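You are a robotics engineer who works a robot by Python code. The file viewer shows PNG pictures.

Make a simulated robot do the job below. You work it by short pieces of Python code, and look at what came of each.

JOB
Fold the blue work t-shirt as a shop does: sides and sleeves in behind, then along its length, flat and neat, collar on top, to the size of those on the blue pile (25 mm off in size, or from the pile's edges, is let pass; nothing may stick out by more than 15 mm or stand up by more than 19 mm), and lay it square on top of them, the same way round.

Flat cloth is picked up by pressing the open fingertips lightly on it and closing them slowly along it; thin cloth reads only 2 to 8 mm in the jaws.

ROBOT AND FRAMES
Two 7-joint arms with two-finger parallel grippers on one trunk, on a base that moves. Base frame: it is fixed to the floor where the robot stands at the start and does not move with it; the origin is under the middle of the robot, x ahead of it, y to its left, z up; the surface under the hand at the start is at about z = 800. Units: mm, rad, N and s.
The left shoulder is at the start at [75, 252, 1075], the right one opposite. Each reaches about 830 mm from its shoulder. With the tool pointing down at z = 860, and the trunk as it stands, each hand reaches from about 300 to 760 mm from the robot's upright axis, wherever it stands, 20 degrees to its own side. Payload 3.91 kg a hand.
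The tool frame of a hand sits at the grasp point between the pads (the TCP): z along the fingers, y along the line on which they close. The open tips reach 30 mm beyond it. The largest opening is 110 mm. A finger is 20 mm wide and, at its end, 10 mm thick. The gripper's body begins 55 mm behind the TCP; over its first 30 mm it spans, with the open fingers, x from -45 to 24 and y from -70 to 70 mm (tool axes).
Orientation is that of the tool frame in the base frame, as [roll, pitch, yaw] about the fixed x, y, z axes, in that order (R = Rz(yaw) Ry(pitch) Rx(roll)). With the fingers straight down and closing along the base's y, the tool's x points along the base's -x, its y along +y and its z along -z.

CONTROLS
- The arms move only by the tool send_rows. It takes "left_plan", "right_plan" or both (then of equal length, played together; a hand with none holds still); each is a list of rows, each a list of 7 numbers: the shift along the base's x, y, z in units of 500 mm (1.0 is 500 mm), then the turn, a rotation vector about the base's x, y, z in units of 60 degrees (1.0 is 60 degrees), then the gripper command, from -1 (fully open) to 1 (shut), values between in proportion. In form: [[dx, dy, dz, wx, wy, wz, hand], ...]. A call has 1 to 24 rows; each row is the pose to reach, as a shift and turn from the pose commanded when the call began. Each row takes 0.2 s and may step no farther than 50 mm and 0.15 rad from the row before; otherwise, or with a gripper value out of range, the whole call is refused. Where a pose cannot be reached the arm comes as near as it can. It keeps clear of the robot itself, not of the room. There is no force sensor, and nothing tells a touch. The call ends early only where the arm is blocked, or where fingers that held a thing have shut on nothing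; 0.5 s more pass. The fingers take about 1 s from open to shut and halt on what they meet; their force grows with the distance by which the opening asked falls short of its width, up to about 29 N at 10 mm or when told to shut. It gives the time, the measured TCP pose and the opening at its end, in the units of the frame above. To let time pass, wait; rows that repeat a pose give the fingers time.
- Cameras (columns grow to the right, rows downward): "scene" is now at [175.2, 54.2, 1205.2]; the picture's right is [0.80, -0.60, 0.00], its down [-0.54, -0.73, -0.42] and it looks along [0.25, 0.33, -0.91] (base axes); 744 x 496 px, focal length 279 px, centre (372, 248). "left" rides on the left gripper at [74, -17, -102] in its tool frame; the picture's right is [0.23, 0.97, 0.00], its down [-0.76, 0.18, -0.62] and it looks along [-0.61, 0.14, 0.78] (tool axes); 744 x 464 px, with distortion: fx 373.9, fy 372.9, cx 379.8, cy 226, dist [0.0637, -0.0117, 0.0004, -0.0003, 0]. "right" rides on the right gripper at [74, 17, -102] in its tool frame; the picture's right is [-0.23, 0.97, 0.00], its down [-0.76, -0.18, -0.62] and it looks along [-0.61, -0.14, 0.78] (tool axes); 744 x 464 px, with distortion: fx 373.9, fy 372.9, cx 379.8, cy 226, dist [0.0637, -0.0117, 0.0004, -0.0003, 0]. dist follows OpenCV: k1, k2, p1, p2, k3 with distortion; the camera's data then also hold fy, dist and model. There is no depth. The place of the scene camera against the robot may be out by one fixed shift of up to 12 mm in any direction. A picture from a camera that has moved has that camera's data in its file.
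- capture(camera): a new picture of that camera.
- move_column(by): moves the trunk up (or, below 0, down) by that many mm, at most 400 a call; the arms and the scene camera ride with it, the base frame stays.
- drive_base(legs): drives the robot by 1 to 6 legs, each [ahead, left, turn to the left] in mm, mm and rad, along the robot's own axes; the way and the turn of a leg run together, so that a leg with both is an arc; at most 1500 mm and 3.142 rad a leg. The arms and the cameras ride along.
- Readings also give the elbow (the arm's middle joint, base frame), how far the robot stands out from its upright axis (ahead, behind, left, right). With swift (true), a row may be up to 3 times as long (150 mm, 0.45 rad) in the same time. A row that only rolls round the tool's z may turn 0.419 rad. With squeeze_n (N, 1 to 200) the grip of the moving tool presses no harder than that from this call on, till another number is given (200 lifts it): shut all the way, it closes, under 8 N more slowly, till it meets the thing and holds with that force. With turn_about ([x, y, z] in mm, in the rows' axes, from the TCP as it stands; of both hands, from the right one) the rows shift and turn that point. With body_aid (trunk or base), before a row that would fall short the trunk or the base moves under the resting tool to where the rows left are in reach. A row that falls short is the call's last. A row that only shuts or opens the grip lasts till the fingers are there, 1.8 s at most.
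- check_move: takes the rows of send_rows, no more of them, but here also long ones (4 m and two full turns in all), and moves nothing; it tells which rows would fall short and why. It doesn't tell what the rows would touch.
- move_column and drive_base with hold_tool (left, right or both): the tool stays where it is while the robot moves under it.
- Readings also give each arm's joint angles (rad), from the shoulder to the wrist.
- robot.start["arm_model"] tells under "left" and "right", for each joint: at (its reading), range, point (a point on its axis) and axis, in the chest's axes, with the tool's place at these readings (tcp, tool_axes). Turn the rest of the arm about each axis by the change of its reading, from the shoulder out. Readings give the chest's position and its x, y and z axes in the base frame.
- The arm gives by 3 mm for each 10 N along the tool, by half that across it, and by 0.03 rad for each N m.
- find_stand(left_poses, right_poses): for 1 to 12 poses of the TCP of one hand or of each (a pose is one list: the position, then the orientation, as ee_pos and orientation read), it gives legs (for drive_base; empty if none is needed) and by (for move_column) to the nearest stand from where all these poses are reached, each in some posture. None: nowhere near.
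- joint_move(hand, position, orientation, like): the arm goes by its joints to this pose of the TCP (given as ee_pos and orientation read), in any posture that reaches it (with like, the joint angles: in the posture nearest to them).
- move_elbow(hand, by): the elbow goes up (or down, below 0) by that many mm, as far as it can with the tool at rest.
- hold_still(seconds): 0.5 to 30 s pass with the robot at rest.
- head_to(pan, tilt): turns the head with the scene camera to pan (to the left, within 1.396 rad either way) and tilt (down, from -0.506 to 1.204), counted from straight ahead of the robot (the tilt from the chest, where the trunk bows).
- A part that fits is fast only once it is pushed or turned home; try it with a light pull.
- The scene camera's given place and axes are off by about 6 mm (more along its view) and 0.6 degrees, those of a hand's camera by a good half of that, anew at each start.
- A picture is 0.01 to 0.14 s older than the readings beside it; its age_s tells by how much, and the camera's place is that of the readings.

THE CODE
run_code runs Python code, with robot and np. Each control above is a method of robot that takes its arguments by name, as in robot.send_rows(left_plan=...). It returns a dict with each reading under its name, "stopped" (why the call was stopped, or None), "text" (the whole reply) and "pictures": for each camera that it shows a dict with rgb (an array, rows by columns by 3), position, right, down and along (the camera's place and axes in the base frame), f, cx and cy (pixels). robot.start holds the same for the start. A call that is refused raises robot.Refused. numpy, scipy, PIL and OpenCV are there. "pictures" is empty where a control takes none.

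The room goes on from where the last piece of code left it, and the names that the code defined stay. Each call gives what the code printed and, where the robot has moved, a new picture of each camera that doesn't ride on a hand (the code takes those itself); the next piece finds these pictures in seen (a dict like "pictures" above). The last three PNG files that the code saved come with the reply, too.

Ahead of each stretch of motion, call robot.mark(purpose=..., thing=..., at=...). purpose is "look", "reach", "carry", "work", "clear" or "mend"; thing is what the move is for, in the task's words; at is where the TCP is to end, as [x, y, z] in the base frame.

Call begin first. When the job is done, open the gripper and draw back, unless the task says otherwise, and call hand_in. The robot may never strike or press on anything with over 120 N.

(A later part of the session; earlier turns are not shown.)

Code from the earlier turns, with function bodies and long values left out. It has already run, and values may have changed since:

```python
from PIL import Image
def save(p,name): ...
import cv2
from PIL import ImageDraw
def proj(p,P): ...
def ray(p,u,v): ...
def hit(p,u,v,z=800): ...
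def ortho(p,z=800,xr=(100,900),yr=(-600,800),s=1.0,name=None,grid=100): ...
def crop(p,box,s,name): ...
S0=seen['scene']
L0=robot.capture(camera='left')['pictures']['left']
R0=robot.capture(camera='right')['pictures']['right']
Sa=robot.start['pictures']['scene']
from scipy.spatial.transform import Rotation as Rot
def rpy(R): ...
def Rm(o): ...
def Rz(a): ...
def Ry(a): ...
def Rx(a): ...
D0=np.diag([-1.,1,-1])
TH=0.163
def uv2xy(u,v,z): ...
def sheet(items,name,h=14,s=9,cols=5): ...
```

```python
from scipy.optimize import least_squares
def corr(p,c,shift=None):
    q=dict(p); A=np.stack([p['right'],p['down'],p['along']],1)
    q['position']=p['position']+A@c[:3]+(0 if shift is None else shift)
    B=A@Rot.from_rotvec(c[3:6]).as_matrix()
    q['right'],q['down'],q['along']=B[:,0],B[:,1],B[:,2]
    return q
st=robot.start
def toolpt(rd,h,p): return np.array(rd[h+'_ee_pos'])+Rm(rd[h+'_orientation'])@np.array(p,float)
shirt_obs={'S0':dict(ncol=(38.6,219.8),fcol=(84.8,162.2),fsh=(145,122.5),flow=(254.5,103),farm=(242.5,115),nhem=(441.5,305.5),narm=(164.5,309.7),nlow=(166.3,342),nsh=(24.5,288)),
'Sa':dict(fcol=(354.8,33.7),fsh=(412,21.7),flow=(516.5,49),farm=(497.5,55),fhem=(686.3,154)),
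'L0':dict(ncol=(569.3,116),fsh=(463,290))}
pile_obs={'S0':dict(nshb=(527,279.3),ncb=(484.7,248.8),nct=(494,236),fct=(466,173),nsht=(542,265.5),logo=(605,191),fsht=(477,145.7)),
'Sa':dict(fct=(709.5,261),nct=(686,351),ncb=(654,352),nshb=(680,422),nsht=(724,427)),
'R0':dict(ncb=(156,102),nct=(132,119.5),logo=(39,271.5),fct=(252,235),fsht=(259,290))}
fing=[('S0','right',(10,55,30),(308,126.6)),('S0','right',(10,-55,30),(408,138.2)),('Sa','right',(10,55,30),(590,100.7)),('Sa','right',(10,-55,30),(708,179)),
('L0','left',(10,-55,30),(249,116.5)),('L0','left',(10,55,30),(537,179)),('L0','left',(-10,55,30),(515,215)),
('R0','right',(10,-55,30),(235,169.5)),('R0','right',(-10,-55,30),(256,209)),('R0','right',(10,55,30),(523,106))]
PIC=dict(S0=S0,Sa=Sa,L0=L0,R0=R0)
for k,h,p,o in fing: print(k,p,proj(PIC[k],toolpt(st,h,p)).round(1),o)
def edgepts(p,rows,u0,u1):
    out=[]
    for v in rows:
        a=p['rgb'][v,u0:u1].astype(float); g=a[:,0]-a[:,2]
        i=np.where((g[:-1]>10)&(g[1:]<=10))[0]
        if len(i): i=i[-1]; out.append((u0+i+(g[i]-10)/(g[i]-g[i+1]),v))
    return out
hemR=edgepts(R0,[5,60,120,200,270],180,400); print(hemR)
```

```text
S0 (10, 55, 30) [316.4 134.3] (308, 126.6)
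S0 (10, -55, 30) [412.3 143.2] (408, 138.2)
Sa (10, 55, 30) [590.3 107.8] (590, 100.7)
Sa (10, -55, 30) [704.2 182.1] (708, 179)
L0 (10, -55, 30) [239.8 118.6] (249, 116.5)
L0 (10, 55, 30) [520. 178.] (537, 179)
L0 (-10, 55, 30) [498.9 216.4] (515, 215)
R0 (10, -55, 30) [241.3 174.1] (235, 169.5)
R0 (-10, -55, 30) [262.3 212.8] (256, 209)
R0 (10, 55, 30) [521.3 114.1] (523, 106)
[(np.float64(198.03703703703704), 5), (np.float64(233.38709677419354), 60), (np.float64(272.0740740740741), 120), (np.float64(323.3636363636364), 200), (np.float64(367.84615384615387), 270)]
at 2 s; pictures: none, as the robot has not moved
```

```python
SP=['col','sh','low','arm','hem']; PP=['nshb','ncb','nct','fct','nsht','logo','fsht']
def unpack(x):
    d=dict(cs=x[0:6],cl=x[6:12],cr=x[12:18],shift=x[18:21],zt=x[21],c=x[22:24],th=x[24],sp=x[25:35].reshape(5,2),pp=x[35:56].reshape(7,3),tr=x[56:59],tl=x[59:62],dh=x[62:64])
    return d
def shirtpt(d,n):
    a,b=d['sp'][SP.index(n[1:])]; a=a if n[0]=='f' else -a
    return np.array([*d['c'],d['zt']+2])+Rz(d['th'])@np.array([a,b,0])
def cams(d):
    return dict(S0=corr(S0,d['cs'],d['shift']),Sa=corr(Sa,d['cs']+np.r_[0,0,0,d['dh'],0],d['shift']),L0=corr(L0,d['cl'],d['tl']),R0=corr(R0,d['cr'],d['tr']))
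def res(x,verbose=False):
    d=unpack(x); C=cams(d); r=[]
    for k,o in shirt_obs.items():
        for n,uv in o.items():
            e=proj(C[k],shirtpt(d,n))-np.array(uv); r+=list(e/(1.5 if n[1:]=='sh' else .6))
            if verbose: print(k,n,e.round(1))
    for k,o in pile_obs.items():
        for n,uv in o.items():
            e=proj(C[k],d['pp'][PP.index(n)])-np.array(uv); r+=list(e/1.0)
            if verbose: print(k,n,e.round(1))
    for k,h,p,o in fing:
        e=proj(C[k],toolpt(st,h,p)+d['t'+h[0]])-np.array(o); r+=list(e/1.0)
        if verbose: print(k,p,e.round(1))
    a=proj(C['R0'],shirtpt(d,'nhem')*.8+.2*shirtpt(d,'fhem'));b=proj(C['R0'],shirtpt(d,'fhem')*.7+.3*shirtpt(d,'nhem'))
    for u,v in hemR:
        P=hit(C['R0'],u,v,d['zt']+2)-shirtpt(d,'nhem'); r.append((Rz(-d['th'])@P)[1]/0.8)
    r+=list(d['cs']/[5,5,8,.01,.01,.01])+list(d['cl']/[3,3,4,.007,.007,.007])+list(d['cr']/[3,3,4,.007,.007,.007])+list(d['shift']/5)+[(d['zt']-800)/15,d['sp'][4,1]]+list(d['tr']/2.5)+list(d['tl']/2.5)+list(d['dh']/.002)
    return np.array(r)
x0=np.r_[np.zeros(21),800,630,-35,0.163,80,707,215,650,305,400,250,420,250,0,np.array([[455,-215,805],[500,-150,805],[500,-150,840],[640,-120,840],[460,-215,840],[650,-360,840],[740,-140,840]]).ravel(),np.zeros(8)]
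sol=least_squares(res,x0); d=unpack(sol.x); res(sol.x,True)
sd=unpack(np.sqrt(np.diag(np.linalg.inv(sol.jac.T@sol.jac))))
np.set_printoptions(suppress=True,precision=3,linewidth=150)
for k in d: print(k,d[k],'+-',sd[k] if k!='pp' else '')
print(sol.cost)
```

```text
S0 ncol [ 0.3 -0.1]
S0 fcol [-0.1  0.1]
S0 fsh [-2.8  0.9]
S0 flow [0.2 0.6]
S0 farm [-0.2 -0.4]
S0 nhem [ 1.  -0.4]
S0 narm [ 0.  -0.2]
S0 nlow [-0.3  0.2]
S0 nsh [0.1 0.8]
Sa fcol [ 0.2 -0.2]
Sa fsh [-0.2 -0.7]
Sa flow [0.  0.7]
Sa farm [ 0.2 -0. ]
Sa fhem [ 0.4 -0.2]
L0 ncol [ 0.2 -0.1]
L0 fsh [-2.   0.1]
S0 nshb [0. 0.]
S0 ncb [-0.3  0.3]
S0 nct [0.2 0.1]
S0 fct [-0.4  0. ]
S0 nsht [-0.5 -0.6]
S0 logo [-0.1  0.1]
S0 fsht [ 0.1 -0.1]
Sa fct [-0.1  0.1]
Sa nct [-0.8 -0.4]
Sa ncb [-0.5 -0.3]
Sa nshb [ 0. -0.]
Sa nsht [-0.1  0.6]
R0 ncb [-0.5  0.6]
R0 nct [-0.6  0.6]
R0 logo [-0.   0.1]
R0 fct [-0.2  0.2]
R0 fsht [ 0.  -0.1]
S0 (10, 55, 30) [-0.5  0.5]
S0 (10, -55, 30) [-0.4 -0.5]
Sa (10, 55, 30) [0.3 0.3]
Sa (10, -55, 30) [ 0.1 -0.3]
L0 (10, -55, 30) [0.3 0.3]
L0 (10, 55, 30) [ 0.2 -1.9]
L0 (-10, 55, 30) [-0.7  1.8]
R0 (10, -55, 30) [-0.5 -0.5]
R0 (-10, -55, 30) [0.7 0.1]
R0 (10, 55, 30) [-0.3  0.4]
cs [ 2.68   1.619  8.393 -0.001  0.009 -0.01 ] +- [1.449 2.372 3.817 0.002 0.002 0.003]
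cl [-3.813 -0.186  4.269  0.001 -0.007  0.001] +- [1.017 0.825 0.604 0.005 0.006 0.004]
cr [ 0.725  1.063  4.004 -0.003  0.002  0.001] +- [0.758 0.721 0.59  0.005 0.004 0.003]
shift [ 3.777 -1.173 -3.575] +- [2.81  2.68  4.086]
zt 802.2801510697625 +- 4.602657673874269
c [633.487 -36.5  ] +- [4.385 2.898]
th 0.171387963957777 +- 0.0033880172556536394
sp [[ 76.08  699.827]
 [211.152 638.593]
 [294.962 393.728]
 [247.369 413.742]
 [246.23    0.   ]] +- [[1.132 6.779]
 [2.753 6.343]
 [2.981 4.103]
 [2.566 4.275]
 [2.628 1.   ]]
pp [[ 456.718 -212.649  803.264]
 [ 501.116 -146.421  808.249]
 [ 501.178 -148.281  846.754]
 [ 636.279 -106.601  849.341]
 [ 457.38  -211.945  849.384]
 [ 632.801 -351.603  847.467]
 [ 705.584 -127.406  859.73 ]] +- 
tr [0.058 1.158 0.505] +- [2.082 2.138 2.214]
tl [-1.003 -0.864  0.326] +- [2.18  2.365 2.329]
dh [0.    0.001] +- [0.002 0.002]
20.074350648517036
at 2 s; pictures: none, as the robot has not moved
```

```python
CAL=d
def fix(p,cam):
    return corr(p,CAL['cs'],CAL['shift']) if cam=='scene' else corr(p,CAL['c'+cam[0]],CAL['t'+cam[0]])
TH=0.171
def T(u,v,z=0): return Rz(TH)@np.array([u,v,z],float)
def Ti(P): return Rz(-TH)@np.asarray(P,float)
def tov(p,z=804,ur=(200,1050),vr=(-700,700),s=1.0,name=None,grid=100,polys=(),gain=1.0):
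    us=np.arange(ur[1],ur[0],-1/s); vs=np.arange(vr[1],vr[0],-1/s)
    U,V=np.meshgrid(us,vs,indexing='ij')
    P=np.stack([U,V,np.full_like(U,z)],-1)@Rz(TH).T
    uv=proj(p,P).astype(np.float32)
    im=cv2.remap(p['rgb'],uv[...,0],uv[...,1],cv2.INTER_CUBIC)
    if name:
        I=Image.fromarray(np.clip(im*gain,0,255).astype(np.uint8)); D=ImageDraw.Draw(I,'RGBA')
        if grid:
            for x in range(int(np.ceil(ur[0]/grid))*grid,int(ur[1]),grid):
                D.line([(0,(ur[1]-x)*s),(I.width,(ur[1]-x)*s)],fill=(255,255,0,60)); D.text((2,(ur[1]-x)*s),str(x),fill=(255,0,0,255))
            for y in range(int(np.ceil(vr[0]/grid))*grid,int(vr[1]),grid):
                D.line([((vr[1]-y)*s,0),((vr[1]-y)*s,I.height)],fill=(255,255,0,60)); D.text(((vr[1]-y)*s+2,2),str(y),fill=(255,0,0,255))
        for pl in polys:
            D.line([((vr[1]-q[1])*s,(ur[1]-q[0])*s) for q in pl],fill=(255,0,0,200))
        I.save(name)
    return im
S0c=fix(S0,'scene')
tov(S0c,name='a.png')
tov(S0c,z=849,ur=(350,780),vr=(-660,-160),s=2.5,grid=50,name='b.png')
for n in ['nhem','fhem','narm','farm','nlow','flow','nsh','fsh','ncol','fcol']: print(n,Ti(shirtpt(d,n)).round(0))
print('tip',Ti(hit(S0c,211,85,804)))
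for n,p in zip(PP,d['pp']): print(n,Ti(p).round(0))
print('bottom near fold corner',Ti(hit(S0c,702,264,804)))
for uv in [(100,392),(400,385),(740,380),(100,90),(590,91),(740,262)]: print('table',Ti(hit(S0c,*uv,802)).round(0))
```

```text
nhem [ 372. -144.  804.]
fhem [ 864. -144.  804.]
narm [371. 270. 804.]
farm [865. 270. 804.]
nlow [323. 250. 804.]
flow [913. 250. 804.]
nsh [407. 495. 804.]
fsh [829. 495. 804.]
ncol [542. 556. 804.]
fcol [694. 556. 804.]
tip [1002.106  385.424  804.   ]
nshb [ 414. -287.  803.]
ncb [ 469. -230.  808.]
nct [ 469. -231.  847.]
fct [ 609. -213.  849.]
nsht [ 415. -287.  849.]
logo [ 564. -454.  847.]
fsht [ 674. -246.  860.]
bottom near fold corner [ 438.347 -591.477  804.   ]
table [263. 311. 802.]
table [264. -72. 802.]
table [ 263. -527.  802.]
table [979. 669. 802.]
table [ 982. -646.  802.]
table [ 443. -662.  802.]
at 2 s; pictures: a.png, b.png
```

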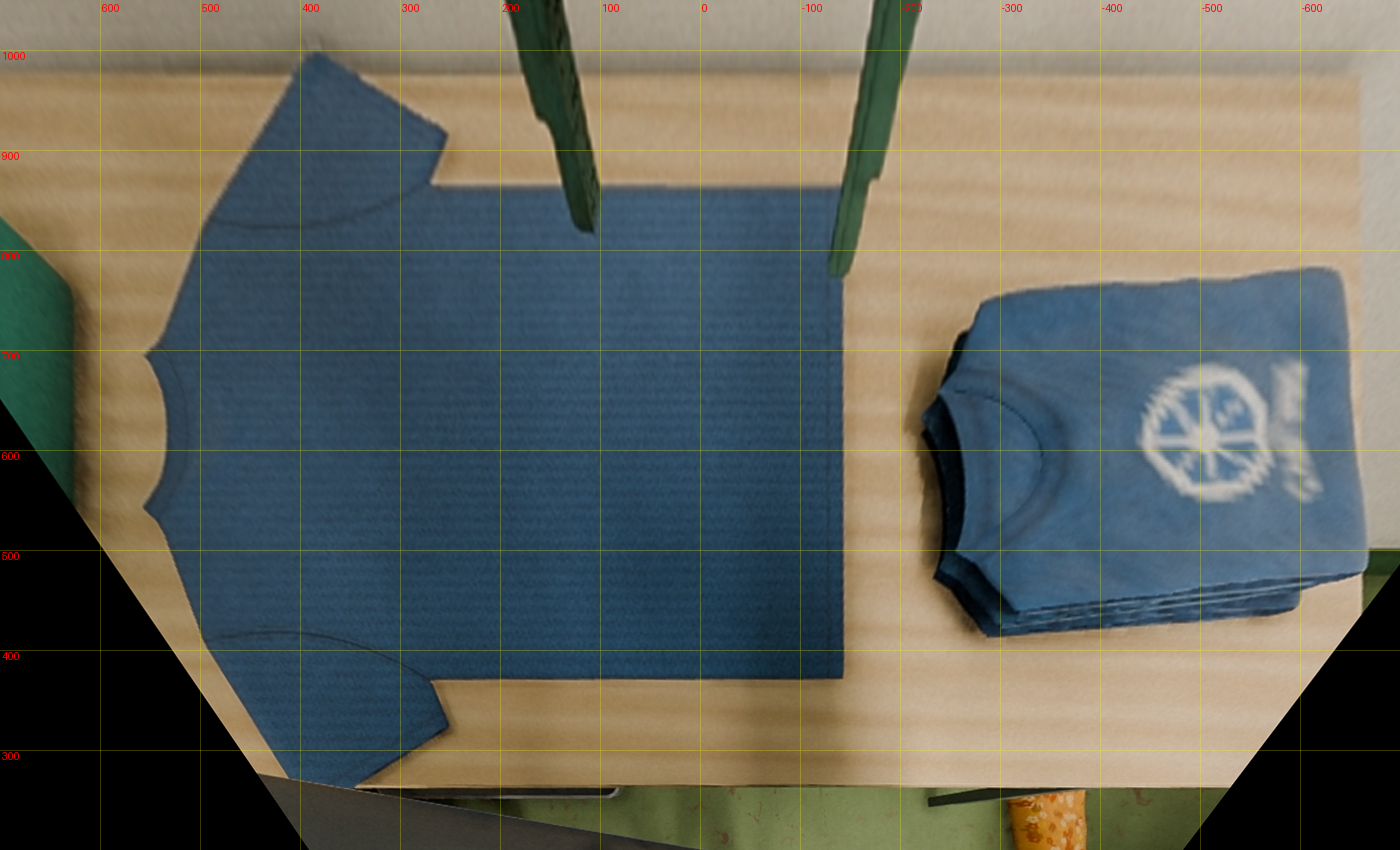

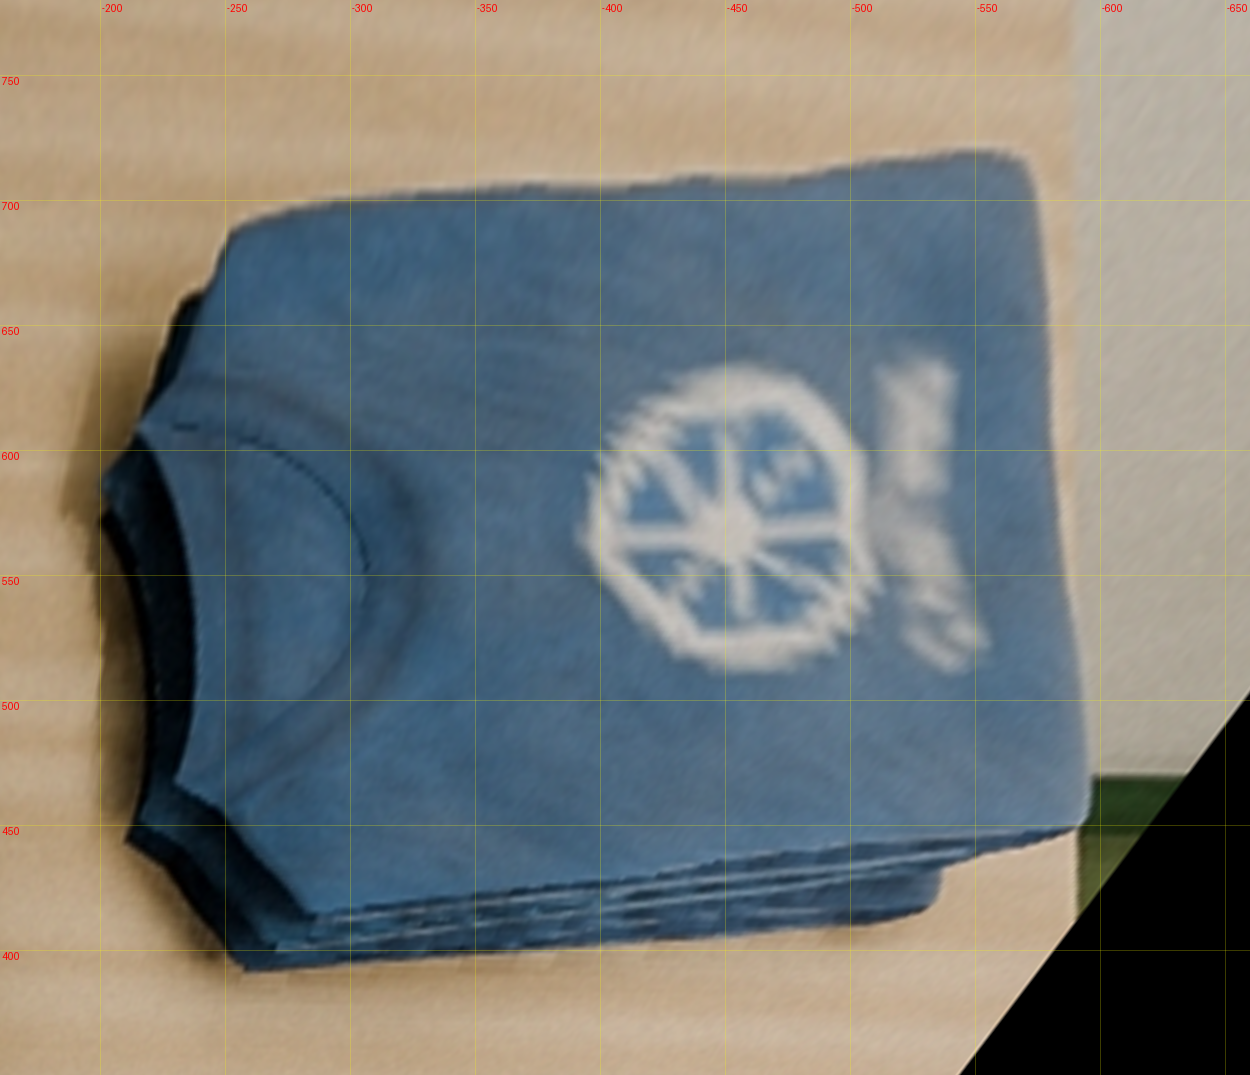

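```python
AM=robot.start['arm_model']
def skew(a): return np.array([[0,-a[2],a[1]],[a[2],0,-a[0]],[-a[1],a[0],0]])
def expm(a,t):
    K=skew(a); return np.eye(3)+np.sin(t)*K+(1-np.cos(t))*K@K
class Arm:
    def __init__(s,h):
        m=AM[h]; s.q0=np.array(m['at']); s.lim=np.array(m['range']); s.P=np.array(m['point']); s.A=np.array(m['axis']); s.A/=np.linalg.norm(s.A,axis=1)[:,None]
        s.t=np.array(m['tcp']); s.R=Rot.from_matrix(np.array(m['tool_axes']).T).as_matrix()
    def fk(s,q,ch):
        R=ch[1].copy(); t=ch[0].copy(); P=[];A=[]
        for i in range(7):
            P.append(R@s.P[i]+t); A.append(R@s.A[i])
            E=expm(s.A[i],q[i]-s.q0[i]); t=t+R@(s.P[i]-E@s.P[i]); R=R@E
        return R@s.t+t,R@s.R,np.array(P),np.array(A)
    def ik(s,p,R,q,ch,it=60,mid=0.0):
        q=np.array(q,float)
        for k in range(it):
            t,Rc,P,A=s.fk(q,ch)
            e=np.r_[(p-t)/300,Rot.from_matrix(R@Rc.T).as_rotvec()]
            if np.linalg.norm(e)<5e-4 and k>(8 if mid else 0): break
            J=np.vstack([np.cross(A,t-P).T/300,A.T])
            free=np.ones(7)
            for _ in range(2):
                Jf=J*free; Ji=Jf.T@np.linalg.inv(Jf@Jf.T+0.002*np.eye(6)); dq=Ji@e
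                if mid:
                    z=(q-s.lim.mean(1))/(np.diff(s.lim).ravel()/2); dq-=mid*free*((np.eye(7)-np.linalg.pinv(Jf)@Jf)@(z**5))
                free=free*~(((q>=s.lim[:,1]-.031)&(dq>0))|((q<=s.lim[:,0]+.031)&(dq<0)))
            n=np.abs(dq).max(); q=np.clip(q+dq*min(1,.3/max(n,1e-9)),s.lim[:,0]+.03,s.lim[:,1]-.03)
        t,Rc,P,A=s.fk(q,ch)
        return q,np.linalg.norm(p-t),np.linalg.norm(Rot.from_matrix(R@Rc.T).as_rotvec()),P
ARM={h:Arm(h) for h in('left','right')}
def chest(rd): return np.array(rd['chest position']),np.array(rd['chest axes']).T
ch0=chest(st)
for h in ARM:
    t,R,P,A=ARM[h].fk(st[h+'_joint angles'],ch0); print(t,rpy(R),P[3],P[5])
def chT(u,v,hd=0,dz=0): # chest in table frame
    return np.array([u,v,dz])+Rz(hd)@np.array([55,0,1085.8]),Rz(hd)@ch0[1]
rng=np.random.default_rng(0)
def sols(h,p,R,ch,n=25):
    a=ARM[h]; out=[]
    for k in range(n):
        q,e,er,P=a.ik(np.array(p,float),R,rng.uniform(a.lim[:,0],a.lim[:,1]),ch,mid=0.3)
        if e<1.5 and er<.01 and not any(np.abs(q-o[0]).max()<.5 for o in out): out.append((q,P))
    return out
for h,p,yaws in [('left',(290,380,830),(0,1.57,-1.57)),('left',(670,380,840),(0,1.57,-1.57)),('right',(385,-125,830),(0,1.57,-1.57)),('right',(570,-125,840),(0,1.57,-1.57))]:
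    for y in yaws:
        print(h,p,y)
        for q,P in sols(h,p,Rz(y)@D0,chT(0,130)): print('   ',q.round(2),'elbow',P[3].round(0))
```

```text
[ 396.666  426.491 1101.971] [ 3.139  0.006 -3.137] [ 118.903  546.663 1226.59 ] [ 395.428  425.861 1292.002]
[ 493.992   61.677 1047.925] [-3.137 -0.004  3.136] [ 393.006 -221.59  1173.661] [ 494.862   62.571 1237.883]
left (290, 380, 830) 0
left (290, 380, 830) 1.57
left (290, 380, 830) -1.57
left (670, 380, 840) 0
    [ 2.15  0.43 -1.83  0.93 -1.4   1.4  -2.66] elbow [ 387.  494. 1078.]
    [ 1.79 -0.37  0.94  0.93  2.13  1.76  2.74] elbow [379. 284. 988.]
    [ 1.76  0.34 -0.85  0.93  0.93 -1.79  0.38] elbow [379. 472. 980.]
    [ 2.3  -0.37  2.2   0.93 -2.06 -1.25 -0.42] elbow [ 389.  284. 1115.]
    [ 1.69 -0.28  0.64  0.93 -0.72 -1.87 -0.31] elbow [378. 307. 962.]
left (670, 380, 840) 1.57
    [ 1.71 -0.3   0.7   0.92 -0.78 -1.85  1.24] elbow [378. 302. 967.]
    [ 1.76 -0.35  0.86  0.93  2.21  1.79 -1.95] elbow [379. 290. 981.]
    [ 2.12  0.43 -1.76  0.92  1.69 -1.42  2.05] elbow [ 387.  495. 1071.]
    [ 1.8   0.37 -0.96  0.92  1.03 -1.75  1.98] elbow [380. 479. 990.]
    [ 2.02  0.44 -1.5   0.93 -1.66  1.53 -1.09] elbow [ 384.  497. 1045.]
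    [ 2.3  -0.37  2.19  0.92 -2.06 -1.25  1.15] elbow [ 389.  284. 1114.]
left (670, 380, 840) -1.57
    [ 2.18  0.42 -1.9   0.93 -1.34  1.36  2.04] elbow [ 387.  492. 1086.]
    [ 2.3  -0.37  2.2   0.93  1.08  1.25  1.15] elbow [ 389.  284. 1115.]
    [ 1.94  0.43 -1.33  0.93 -1.8   1.61  2.05] elbow [ 383.  494. 1026.]
    [ 1.91  0.42 -1.26  0.93  1.28 -1.63 -1.11] elbow [ 382.  492. 1019.]
right (385, -125, 830) 0
    [ 1.73  1.07 -1.33  2.3  -1.77  1.62 -1.94] elbow [ 246. -400. 1012.]
    [ 2.19  1.07 -1.85  2.3  -1.69  1.38 -1.91] elbow [ 258. -400. 1080.]
    [-0.42  2.29  0.64  2.3   1.59 -0.99  1.26] elbow [ 277. -360. 1188.]
    [ 2.18  1.07 -1.84  2.3   1.45 -1.39  1.23] elbow [ 258. -400. 1079.]
    [-0.39  2.31  0.61  2.3  -1.54  0.96 -1.88] elbow [ 279. -356. 1195.]
right (385, -125, 830) 1.57
    [-0.63  2.16  0.91  2.3   1.52 -1.19 -0.32] elbow [ 268. -386. 1136.]
    [ 1.94  1.08 -1.57  2.3   1.41 -1.51 -0.35] elbow [ 251. -402. 1043.]
    [ 1.48  1.02 -1.04  2.3  -1.83  1.76  2.74] elbow [ 239. -392.  970.]
right (385, -125, 830) -1.57
    [ 1.83  1.08 -1.44  2.3   1.38 -1.57  2.78] elbow [ 248. -402. 1026.]
    [-0.39  2.31  0.61  2.3  -1.54  0.96 -0.31] elbow [ 279. -356. 1195.]
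    [ 1.79  1.08 -1.4   2.3  -1.76  1.58 -0.37] elbow [ 247. -401. 1022.]
    [-0.65  2.15  0.94  2.3   1.51 -1.2   2.82] elbow [ 267. -388. 1132.]
right (570, -125, 840) 0
    [ 1.81  0.72 -1.24  1.55  1.33 -1.69  0.78] elbow [ 332. -319. 1002.]
    [-0.8   2.45  1.1   1.55 -1.38  1.25 -2.35] elbow [ 343. -312. 1122.]
    [ 2.16  0.73 -1.77  1.55  1.61 -1.4   0.81] elbow [ 339. -323. 1080.]
    [ 1.91  0.74 -1.4   1.55 -1.72  1.6  -2.35] elbow [ 334. -324. 1026.]
    [-0.72  2.49  0.96  1.55  1.84 -1.17  0.77] elbow [ 345. -303. 1143.]
right (570, -125, 840) 1.57
    [-0.71  2.5   0.95  1.55  1.85 -1.16 -0.8 ] elbow [ 345. -302. 1145.]
    [ 2.08  0.74 -1.65  1.55 -1.59  1.46  2.38] elbow [ 337. -325. 1063.]
    [-0.66  2.53  0.86  1.55 -1.23  1.11  2.32] elbow [ 346. -294. 1159.]
    [ 1.85  0.73 -1.31  1.55  1.37 -1.65 -0.78] elbow [ 333. -321. 1012.]
right (570, -125, 840) -1.57
    [ 2.21  0.73 -1.84  1.55 -1.5   1.36 -0.77] elbow [ 340. -321. 1092.]
    [-0.77  2.47  1.04  1.55 -1.35  1.22 -0.79] elbow [ 344. -309. 1131.]
    [ 1.76  0.7  -1.16  1.55  1.29 -1.73  2.34] elbow [ 331. -316.  991.]
at 2 s; pictures: none, as the robot has not moved
```

```python
def track(h,poses,q,ch,mid=0.2):
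    out=[]
    for p,R in poses:
        q,e,er,P=ARM[h].ik(np.array(p,float),R,q,ch,mid=mid); out.append((q,e,er,P))
    return out
def show(o):
    for q,e,er,P in o: print('   ',q.round(2),round(e,1),round(er,2),'elbow',P[3].round(0))
qL=np.array([2.0,1.2,-1.6,2.3,1.5,-1.4,-1.0]); qR=np.array(st['right_joint angles'])
for s in [(20,-70),(10,-90),(0,-50)]:
    ch=chT(*s); print(s)
    Ry_=Rz(-np.pi/2)@D0
    show(track('left',[((288,380,z),Ry_) for z in (930,833)]+[((380,380,950),Ry_),((479,380,1010),Ry_),((600,380,940),Ry_),((665,380,840),Ry_)],qL,ch))
    show(track('right',[((480,-50,1000),Rz(-.8)@D0)]+[((390,-125,z),Ry_) for z in (930,833)]+[((479,-125,920),Ry_),((570,-125,840),Ry_)],qR,ch))
# joint-space sweep of the left arm
ch=chT(10,-90); qg=track('left',[((288,380,930),Ry_)],qL,ch)[0][0]
for a in np.linspace(0,1,8):
    t,R,P,A=ARM['left'].fk(np.array(st['left_joint angles'])*(1-a)+a*qg,ch); print(t.round(0),R[:,2].round(2),P[3].round(0))
```

```text
(20, -70)
    [ 1.98  1.92 -1.29  2.42  1.72 -1.64 -1.06] 0.0 0.0 elbow [   6.  504. 1095.]
    [ 1.74  1.9  -1.47  2.42  1.45 -1.3  -1.03] 0.0 0.0 elbow [  19.  507. 1108.]
    [ 1.83  1.61 -1.07  2.16  1.7  -1.74 -1.01] 0.0 0.0 elbow [ 108.  516. 1086.]
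    [ 2.14  1.28 -1.21  1.77  1.65 -1.94 -1.06] 0.0 0.0 elbow [ 214.  493. 1088.]
    [ 2.12  0.98 -1.39  1.29  1.52 -1.74 -1.27] 0.0 0.0 elbow [ 302.  442. 1080.]
    [ 1.99  0.74 -1.44  0.85  1.47 -1.54 -1.46] 0.0 0.0 elbow [ 357.  384. 1044.]
    [ 2.41  0.17 -1.58  1.61 -1.28  1.6  -0.9 ] 0.0 0.0 elbow [ 411. -350. 1171.]
    [ 2.36  0.43 -1.67  2.14 -1.38  1.46  0.12] 0.0 0.0 elbow [ 399. -432. 1149.]
    [ 2.16  0.41 -1.78  2.14 -1.65  1.39  0.16] 0.0 0.0 elbow [ 409. -427. 1082.]
    [ 2.29  0.4  -1.66  1.84 -1.43  1.51 -0.14] 0.0 0.0 elbow [ 406. -425. 1125.]
    [ 2.12  0.3  -1.71  1.45 -1.55  1.43 -0.42] 0.0 0.0 elbow [ 419. -391. 1072.]
(10, -90)
    [ 1.98  1.92 -1.3   2.35  1.7  -1.64 -1.13] 0.0 0.0 elbow [  -1.  485. 1095.]
    [ 1.74  1.9  -1.47  2.34  1.47 -1.3  -1.1 ] 0.0 0.0 elbow [  11.  487. 1107.]
    [ 1.83  1.61 -1.08  2.09  1.68 -1.74 -1.08] 0.0 0.0 elbow [  99.  496. 1085.]
    [ 2.14  1.27 -1.23  1.69  1.63 -1.94 -1.14] 0.0 0.0 elbow [ 206.  472. 1089.]
    [ 2.12  0.96 -1.4   1.19  1.51 -1.74 -1.35] 0.0 0.0 elbow [ 297.  418. 1081.]
    [ 1.99  0.68 -1.43  0.67  1.46 -1.53 -1.58] 0.0 0.0 elbow [ 358.  348. 1045.]
    [ 2.41  0.11 -1.58  1.51 -1.28  1.61 -0.93] 0.0 0.0 elbow [ 402. -348. 1171.]
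    [ 2.37  0.36 -1.67  2.07 -1.37  1.45  0.11] 0.0 0.0 elbow [ 395. -432. 1151.]
    [ 2.16  0.35 -1.78  2.07 -1.63  1.38  0.15] 0.0 0.0 elbow [ 405. -427. 1083.]
    [ 2.29  0.34 -1.66  1.76 -1.42  1.5  -0.16] 0.0 0.0 elbow [ 402. -423. 1126.]
    [ 2.12  0.23 -1.72  1.36 -1.54  1.43 -0.44] 0.0 0.0 elbow [ 413. -387. 1072.]
(0, -50)
    [ 2.01  1.81 -1.3   2.42  1.71 -1.66 -0.96] 0.0 0.0 elbow [  21.  532. 1089.]
    [ 1.75  1.8  -1.45  2.41  1.44 -1.34 -0.94] 0.0 0.0 elbow [  30.  533. 1096.]
    [ 1.9   1.52 -1.13  2.14  1.68 -1.76 -0.94] 0.0 0.0 elbow [ 119.  533. 1078.]
    [ 2.16  1.2  -1.25  1.73  1.65 -1.92 -1.03] 0.0 0.0 elbow [ 217.  503. 1091.]
    [ 2.14  0.9  -1.42  1.22  1.52 -1.73 -1.26] 0.0 0.0 elbow [ 302.  445. 1084.]
    [ 2.    0.63 -1.45  0.71  1.47 -1.53 -1.49] 0.0 0.0 elbow [ 357.  375. 1045.]
    [ 2.41  0.22 -1.59  1.58 -1.29  1.61 -0.97] 0.0 0.0 elbow [ 390. -344. 1169.]
    [ 2.36  0.49 -1.67  2.12 -1.39  1.47  0.04] 0.0 0.0 elbow [ 372. -432. 1144.]
    [ 2.15  0.48 -1.77  2.11 -1.65  1.4   0.07] 0.0 0.0 elbow [ 381. -428. 1079.]
    [ 2.28  0.44 -1.66  1.8  -1.44  1.52 -0.22] 0.0 0.0 elbow [ 382. -418. 1122.]
    [ 2.12  0.32 -1.71  1.39 -1.55  1.44 -0.5 ] 0.0 0.0 elbow [ 398. -378. 1071.]
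[ 404.  337. 1102.] [ 0.01  0.   -1.  ] [ 126.  457. 1227.]
[ 381.  366. 1087.] [ 0.01  0.06 -1.  ] [  96.  462. 1222.]
[ 358.  389. 1067.] [ 0.    0.08 -1.  ] [  67.  467. 1211.]
[ 336.  404. 1043.] [-0.01  0.09 -1.  ] [  43.  472. 1195.]
[ 317.  411. 1016.] [-0.01  0.08 -1.  ] [  23.  476. 1173.]
[303. 409. 986.] [-0.01  0.06 -1.  ] [   9.  480. 1149.]
[293. 399. 957.] [-0.01  0.03 -1.  ] [   1.  483. 1122.]
[288. 380. 930.] [-0.  0. -1.] [  -1.  485. 1095.]
at 2 s; pictures: none, as the robot has not moved
```

```python
RD=r0=robot.capture(camera='scene')
print([k for k in RD])
STATE=dict(st); CMD={}
def upd(r,reset=False):
    global STATE
    STATE={k:v for k,v in r.items() if k not in('pictures',)}
    if reset:
        for h in (('left','right') if reset is True else (reset,)): CMD[h]=[np.array(r[h+'_ee_pos']),Rm(r[h+'_orientation']),CMD[h][2] if h in CMD else -1.0]
def brief(r=None):
    r=r or STATE
    print('t',r['t'],'stopped',r['stopped'],'base',Ti([*r['robot x, y, heading'][:2],0])[:2].round(1),round(r['robot x, y, heading'][2]-TH,3),'chest',r['chest position'])
    for h in('left','right'):
        print(' ',h,Ti(r[h+'_ee_pos']).round(1),'rot',Rot.from_matrix(Rz(-TH)@Rm(r[h+'_orientation'])@D0.T).as_rotvec().round(3),'w',r[h+'_grip_width'],'q',r[h+'_joint angles'],'elb',Ti(r[h+'_elbow']).round(0))
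def leg(u,v,hd=0):
    x,y,a=STATE['robot x, y, heading']; dp=Rz(-a)@(T(u,v)-np.array([x,y,0])); da=TH+hd-a
    k=1 if abs(da)<1e-4 else (da/2)/np.sin(da/2)
    l=Rz(-da/2)@dp*k; return [float(l[0]),float(l[1]),float(da)]
upd(st,True)
robot.mark(purpose="reach",thing="near side of the blue t-shirt",at=list(T(288,380,833)))
print(leg(10,-85))
r=robot.drive_base(legs=[leg(10,-85)]); upd(r,True); brief()
r=robot.head_to(pan=0.3,tilt=1.0); upd(r); brief()
```

```text
['stopped', 'text', 'taken', 'pictures']
[14.067804759973459, -84.94366562137677, 0.17400000000000002]
t 3.3 stopped None base [  2.4 -84.2] 0.002 chest [78.7, -72.7, 1086.0]
  left [ 402.2  343.3 1102.5] rot [ 0.004 -0.007  0.009] w 109.9 q [0.436, 2.014, 0.478, 1.89, 2.1, -1.731, 0.501] elb [ 124.  463. 1227.]
  right [ 500.3  -21.3 1047.5] rot [-0.006  0.005  0.001] w 109.9 q [2.409, -0.002, -1.457, 1.281, -1.318, 1.763, -1.812] elb [ 401. -305. 1173.]
t 4.4 stopped None base [  2.5 -84.5] 0.002 chest [78.7, -72.5, 1086.0]
  left [ 402.   343.6 1102.3] rot [ 0.004 -0.007  0.009] w 109.9 q [0.436, 2.014, 0.478, 1.89, 2.1, -1.731, 0.501] elb [ 124.  463. 1227.]
  right [ 500.3  -21.1 1047.5] rot [-0.006  0.005  0.001] w 109.9 q [2.409, -0.002, -1.457, 1.281, -1.318, 1.763, -1.812] elb [ 401. -305. 1173.]
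at 4 s; pictures: scene
```

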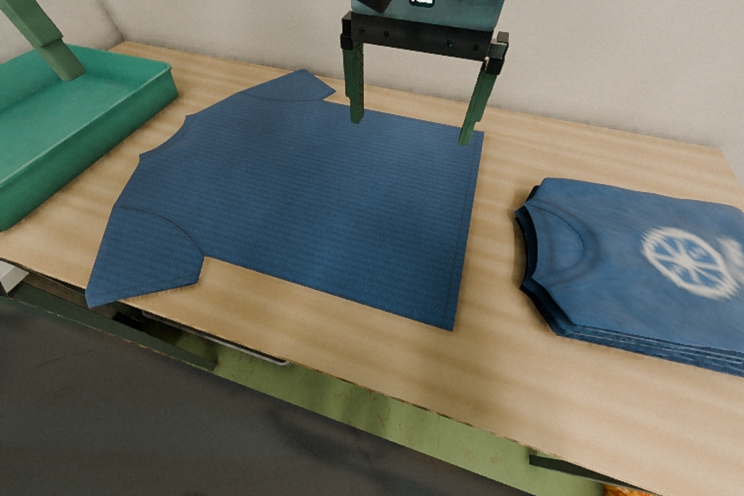

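```python
S1=seen['scene']; S1c=fix(S1,'scene'); st1=dict(STATE)
outl=[Ti(shirtpt(d,n)) for n in ['nhem','narm','nlow']]+[(233,385)]+[Ti(shirtpt(d,n)) for n in['nsh','ncol','fcol','fsh']]+[(1003,385)]+[Ti(shirtpt(d,n)) for n in['flow','farm','fhem','nhem']]
tov(S1c,ur=(150,1050),vr=(-650,800),name='a.png',polys=[outl])
crop(S1,(0,180,330,400),4,'b.png')
L1=robot.capture(camera='left')['pictures']['left'];R1=robot.capture(camera='right')['pictures']['right']
tov(fix(L1,'left'),ur=(150,1050),vr=(-650,800),name='c.png',polys=[outl])
```

```text
at 4 s; pictures: a.png, b.png, c.png
```

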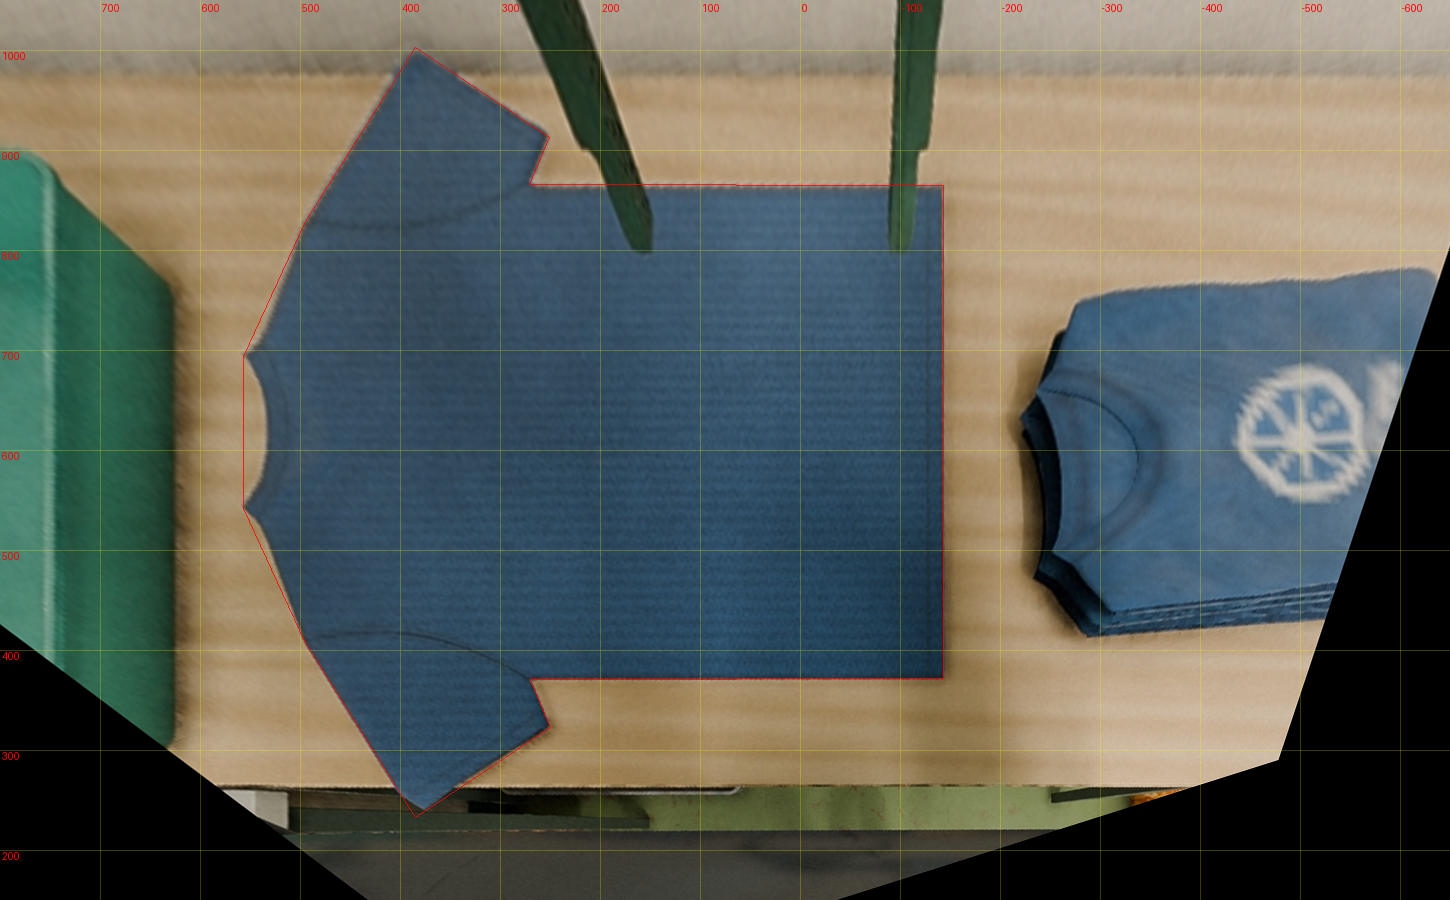

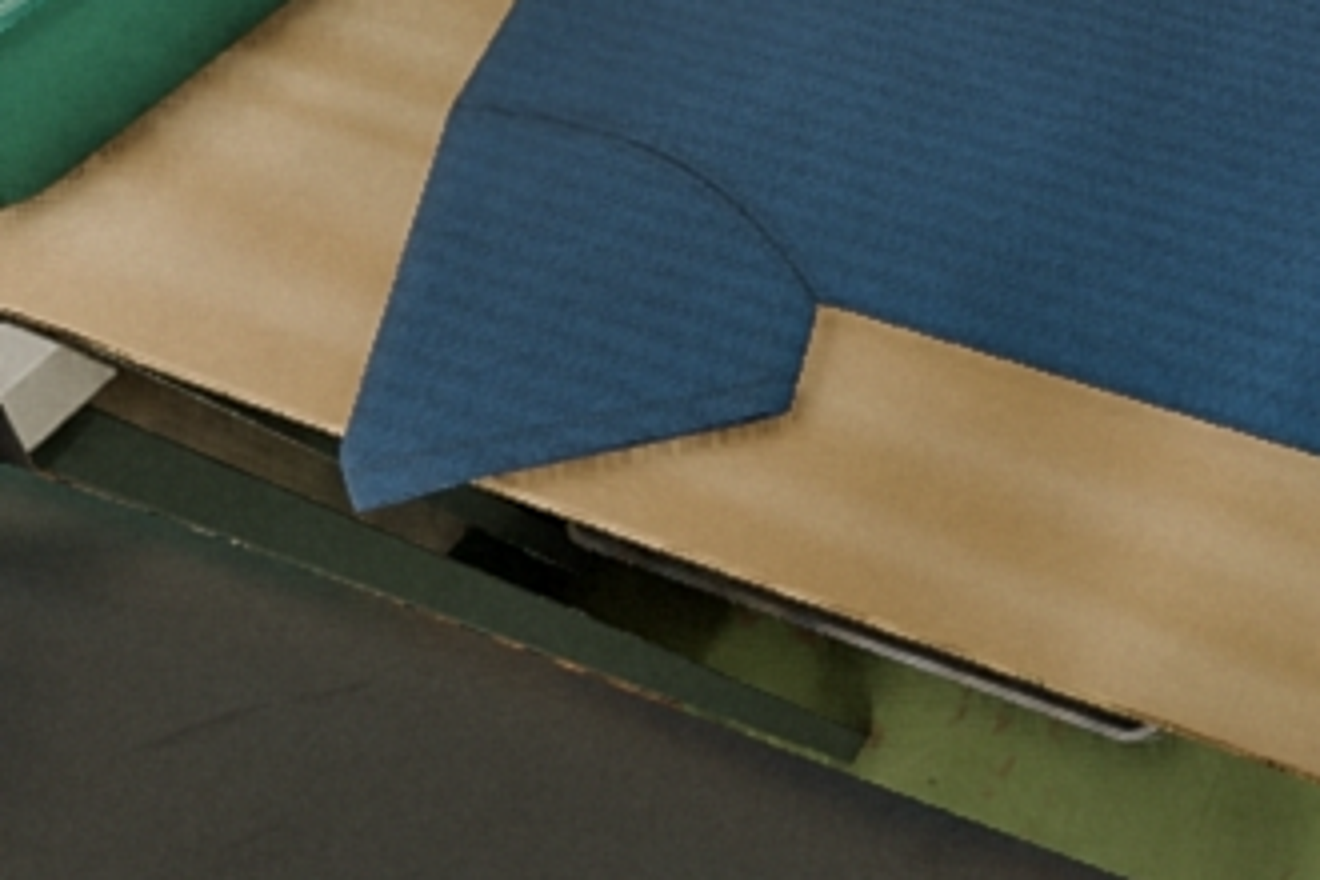

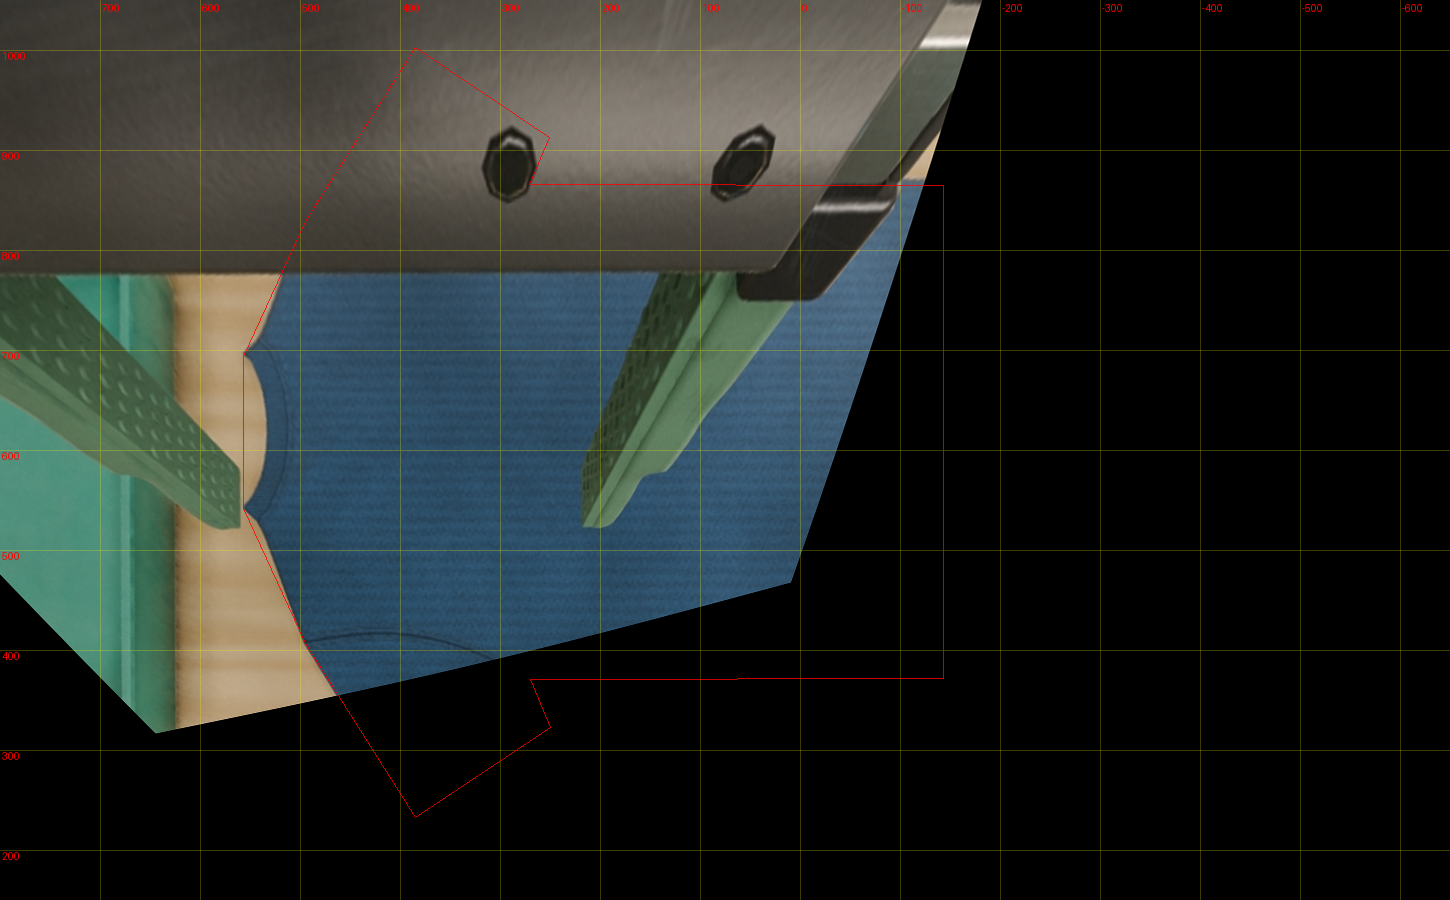

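```python
def RT(yaw=0,ty=0,tx=0): # tool orientation in table frame
    return Rx(tx)@Ry(ty)@Rz(yaw)@D0
def cap(c): return robot.capture(camera=c)['pictures'][c]
Rg=RT(-np.pi/2)
qg=track('left',[((290,382,940),Rg)],qL,chT(2.5,-84.5))[0][0]; print(qg)
robot.mark(purpose="reach",thing="near sleeve of the blue t-shirt",at=list(T(290,382,833)))
r=robot.joint_move(hand='left',position=list(T(290,382,940)),orientation=list(rpy(Rz(TH)@Rg)),like=[float(a) for a in qg]); upd(r,'left'); brief()
L2=cap('left'); st2=dict(STATE); save(L2,'a.png')
```

```text
[ 1.998  1.872 -1.273  2.329  1.723 -1.678 -1.101]
t 8.2 stopped None base [  2.4 -84.4] 0.002 chest [78.6, -72.6, 1085.9]
  left [289.5 381.3 939.5] rot [ 0.     0.003 -1.573] w 109.9 q [1.906, 1.901, -1.203, 2.349, 1.735, -1.642, -1.108] elb [   3.  491. 1103.]
  right [ 500.2  -21.1 1047.5] rot [-0.006  0.005  0.001] w 109.9 q [2.409, -0.002, -1.457, 1.281, -1.318, 1.763, -1.812] elb [ 401. -305. 1173.]
at 8 s; pictures: scene, a.png
```

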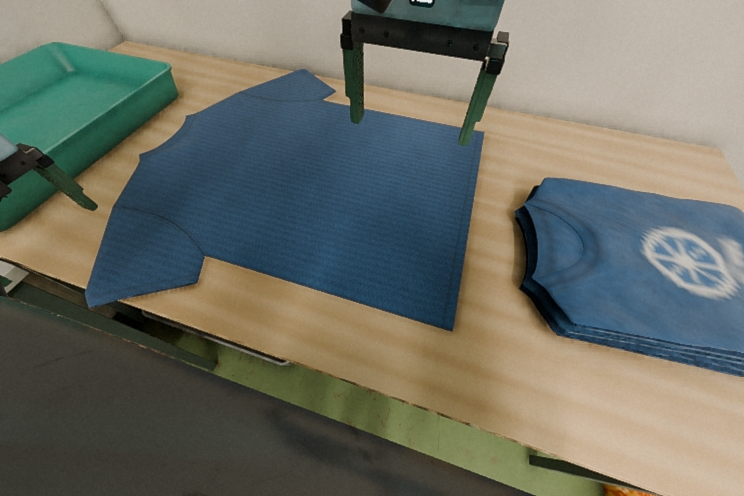

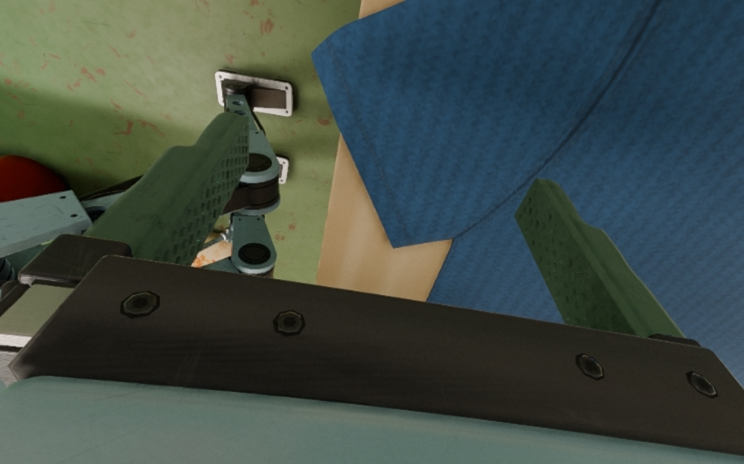

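```python
L2c=fix(L2,'left')
crop(L2,(0,40,340,320),4,'a.png')
print(Ti(L2c['position']))
for n,uv in dict(toe1=(294,85),toe2=(292,117),heel1=(216,71),heel2=(219,103),toeB=(290,160),toeB2=(288,182)).items(): print(n,Ti(hit(L2c,*uv,10)).round(0))
for n,uv in dict(knee=(281,190),knee2=(276,262),hip=(75,205),red=(60,185)).items(): print(n,[Ti(hit(L2c,*uv,z)).round(0) for z in(300,450,600,750)])
tov(L2c,ur=(150,550),vr=(150,550),s=2.5,grid=50,name='b.png',polys=[outl])
```

```text
[ 267.172  450.246 1037.866]
toe1 [111.  75.  10.]
toe2 [112. -15.  10.]
heel1 [-88.  63.  10.]
heel2 [-84. -22.  10.]
toeB [ 116. -154.   10.]
toeB2 [ 116. -234.   10.]
knee [array([144., -67., 300.]), array([169.,  38., 450.]), array([194., 143., 600.]), array([219., 248., 750.])]
knee2 [array([ 145., -305.,  300.]), array([ 170., -151.,  450.]), array([195.,   2., 600.]), array([220., 156., 750.])]
hip [array([-317., -218.,  300.]), array([-198.,  -83.,  450.]), array([-79.,  53., 600.]), array([ 39., 189., 750.])]
red [array([-333., -166.,  300.]), array([-211.,  -41.,  450.]), array([-89.,  85., 600.]), array([ 33., 210., 750.])]
at 8 s; pictures: a.png, b.png
```

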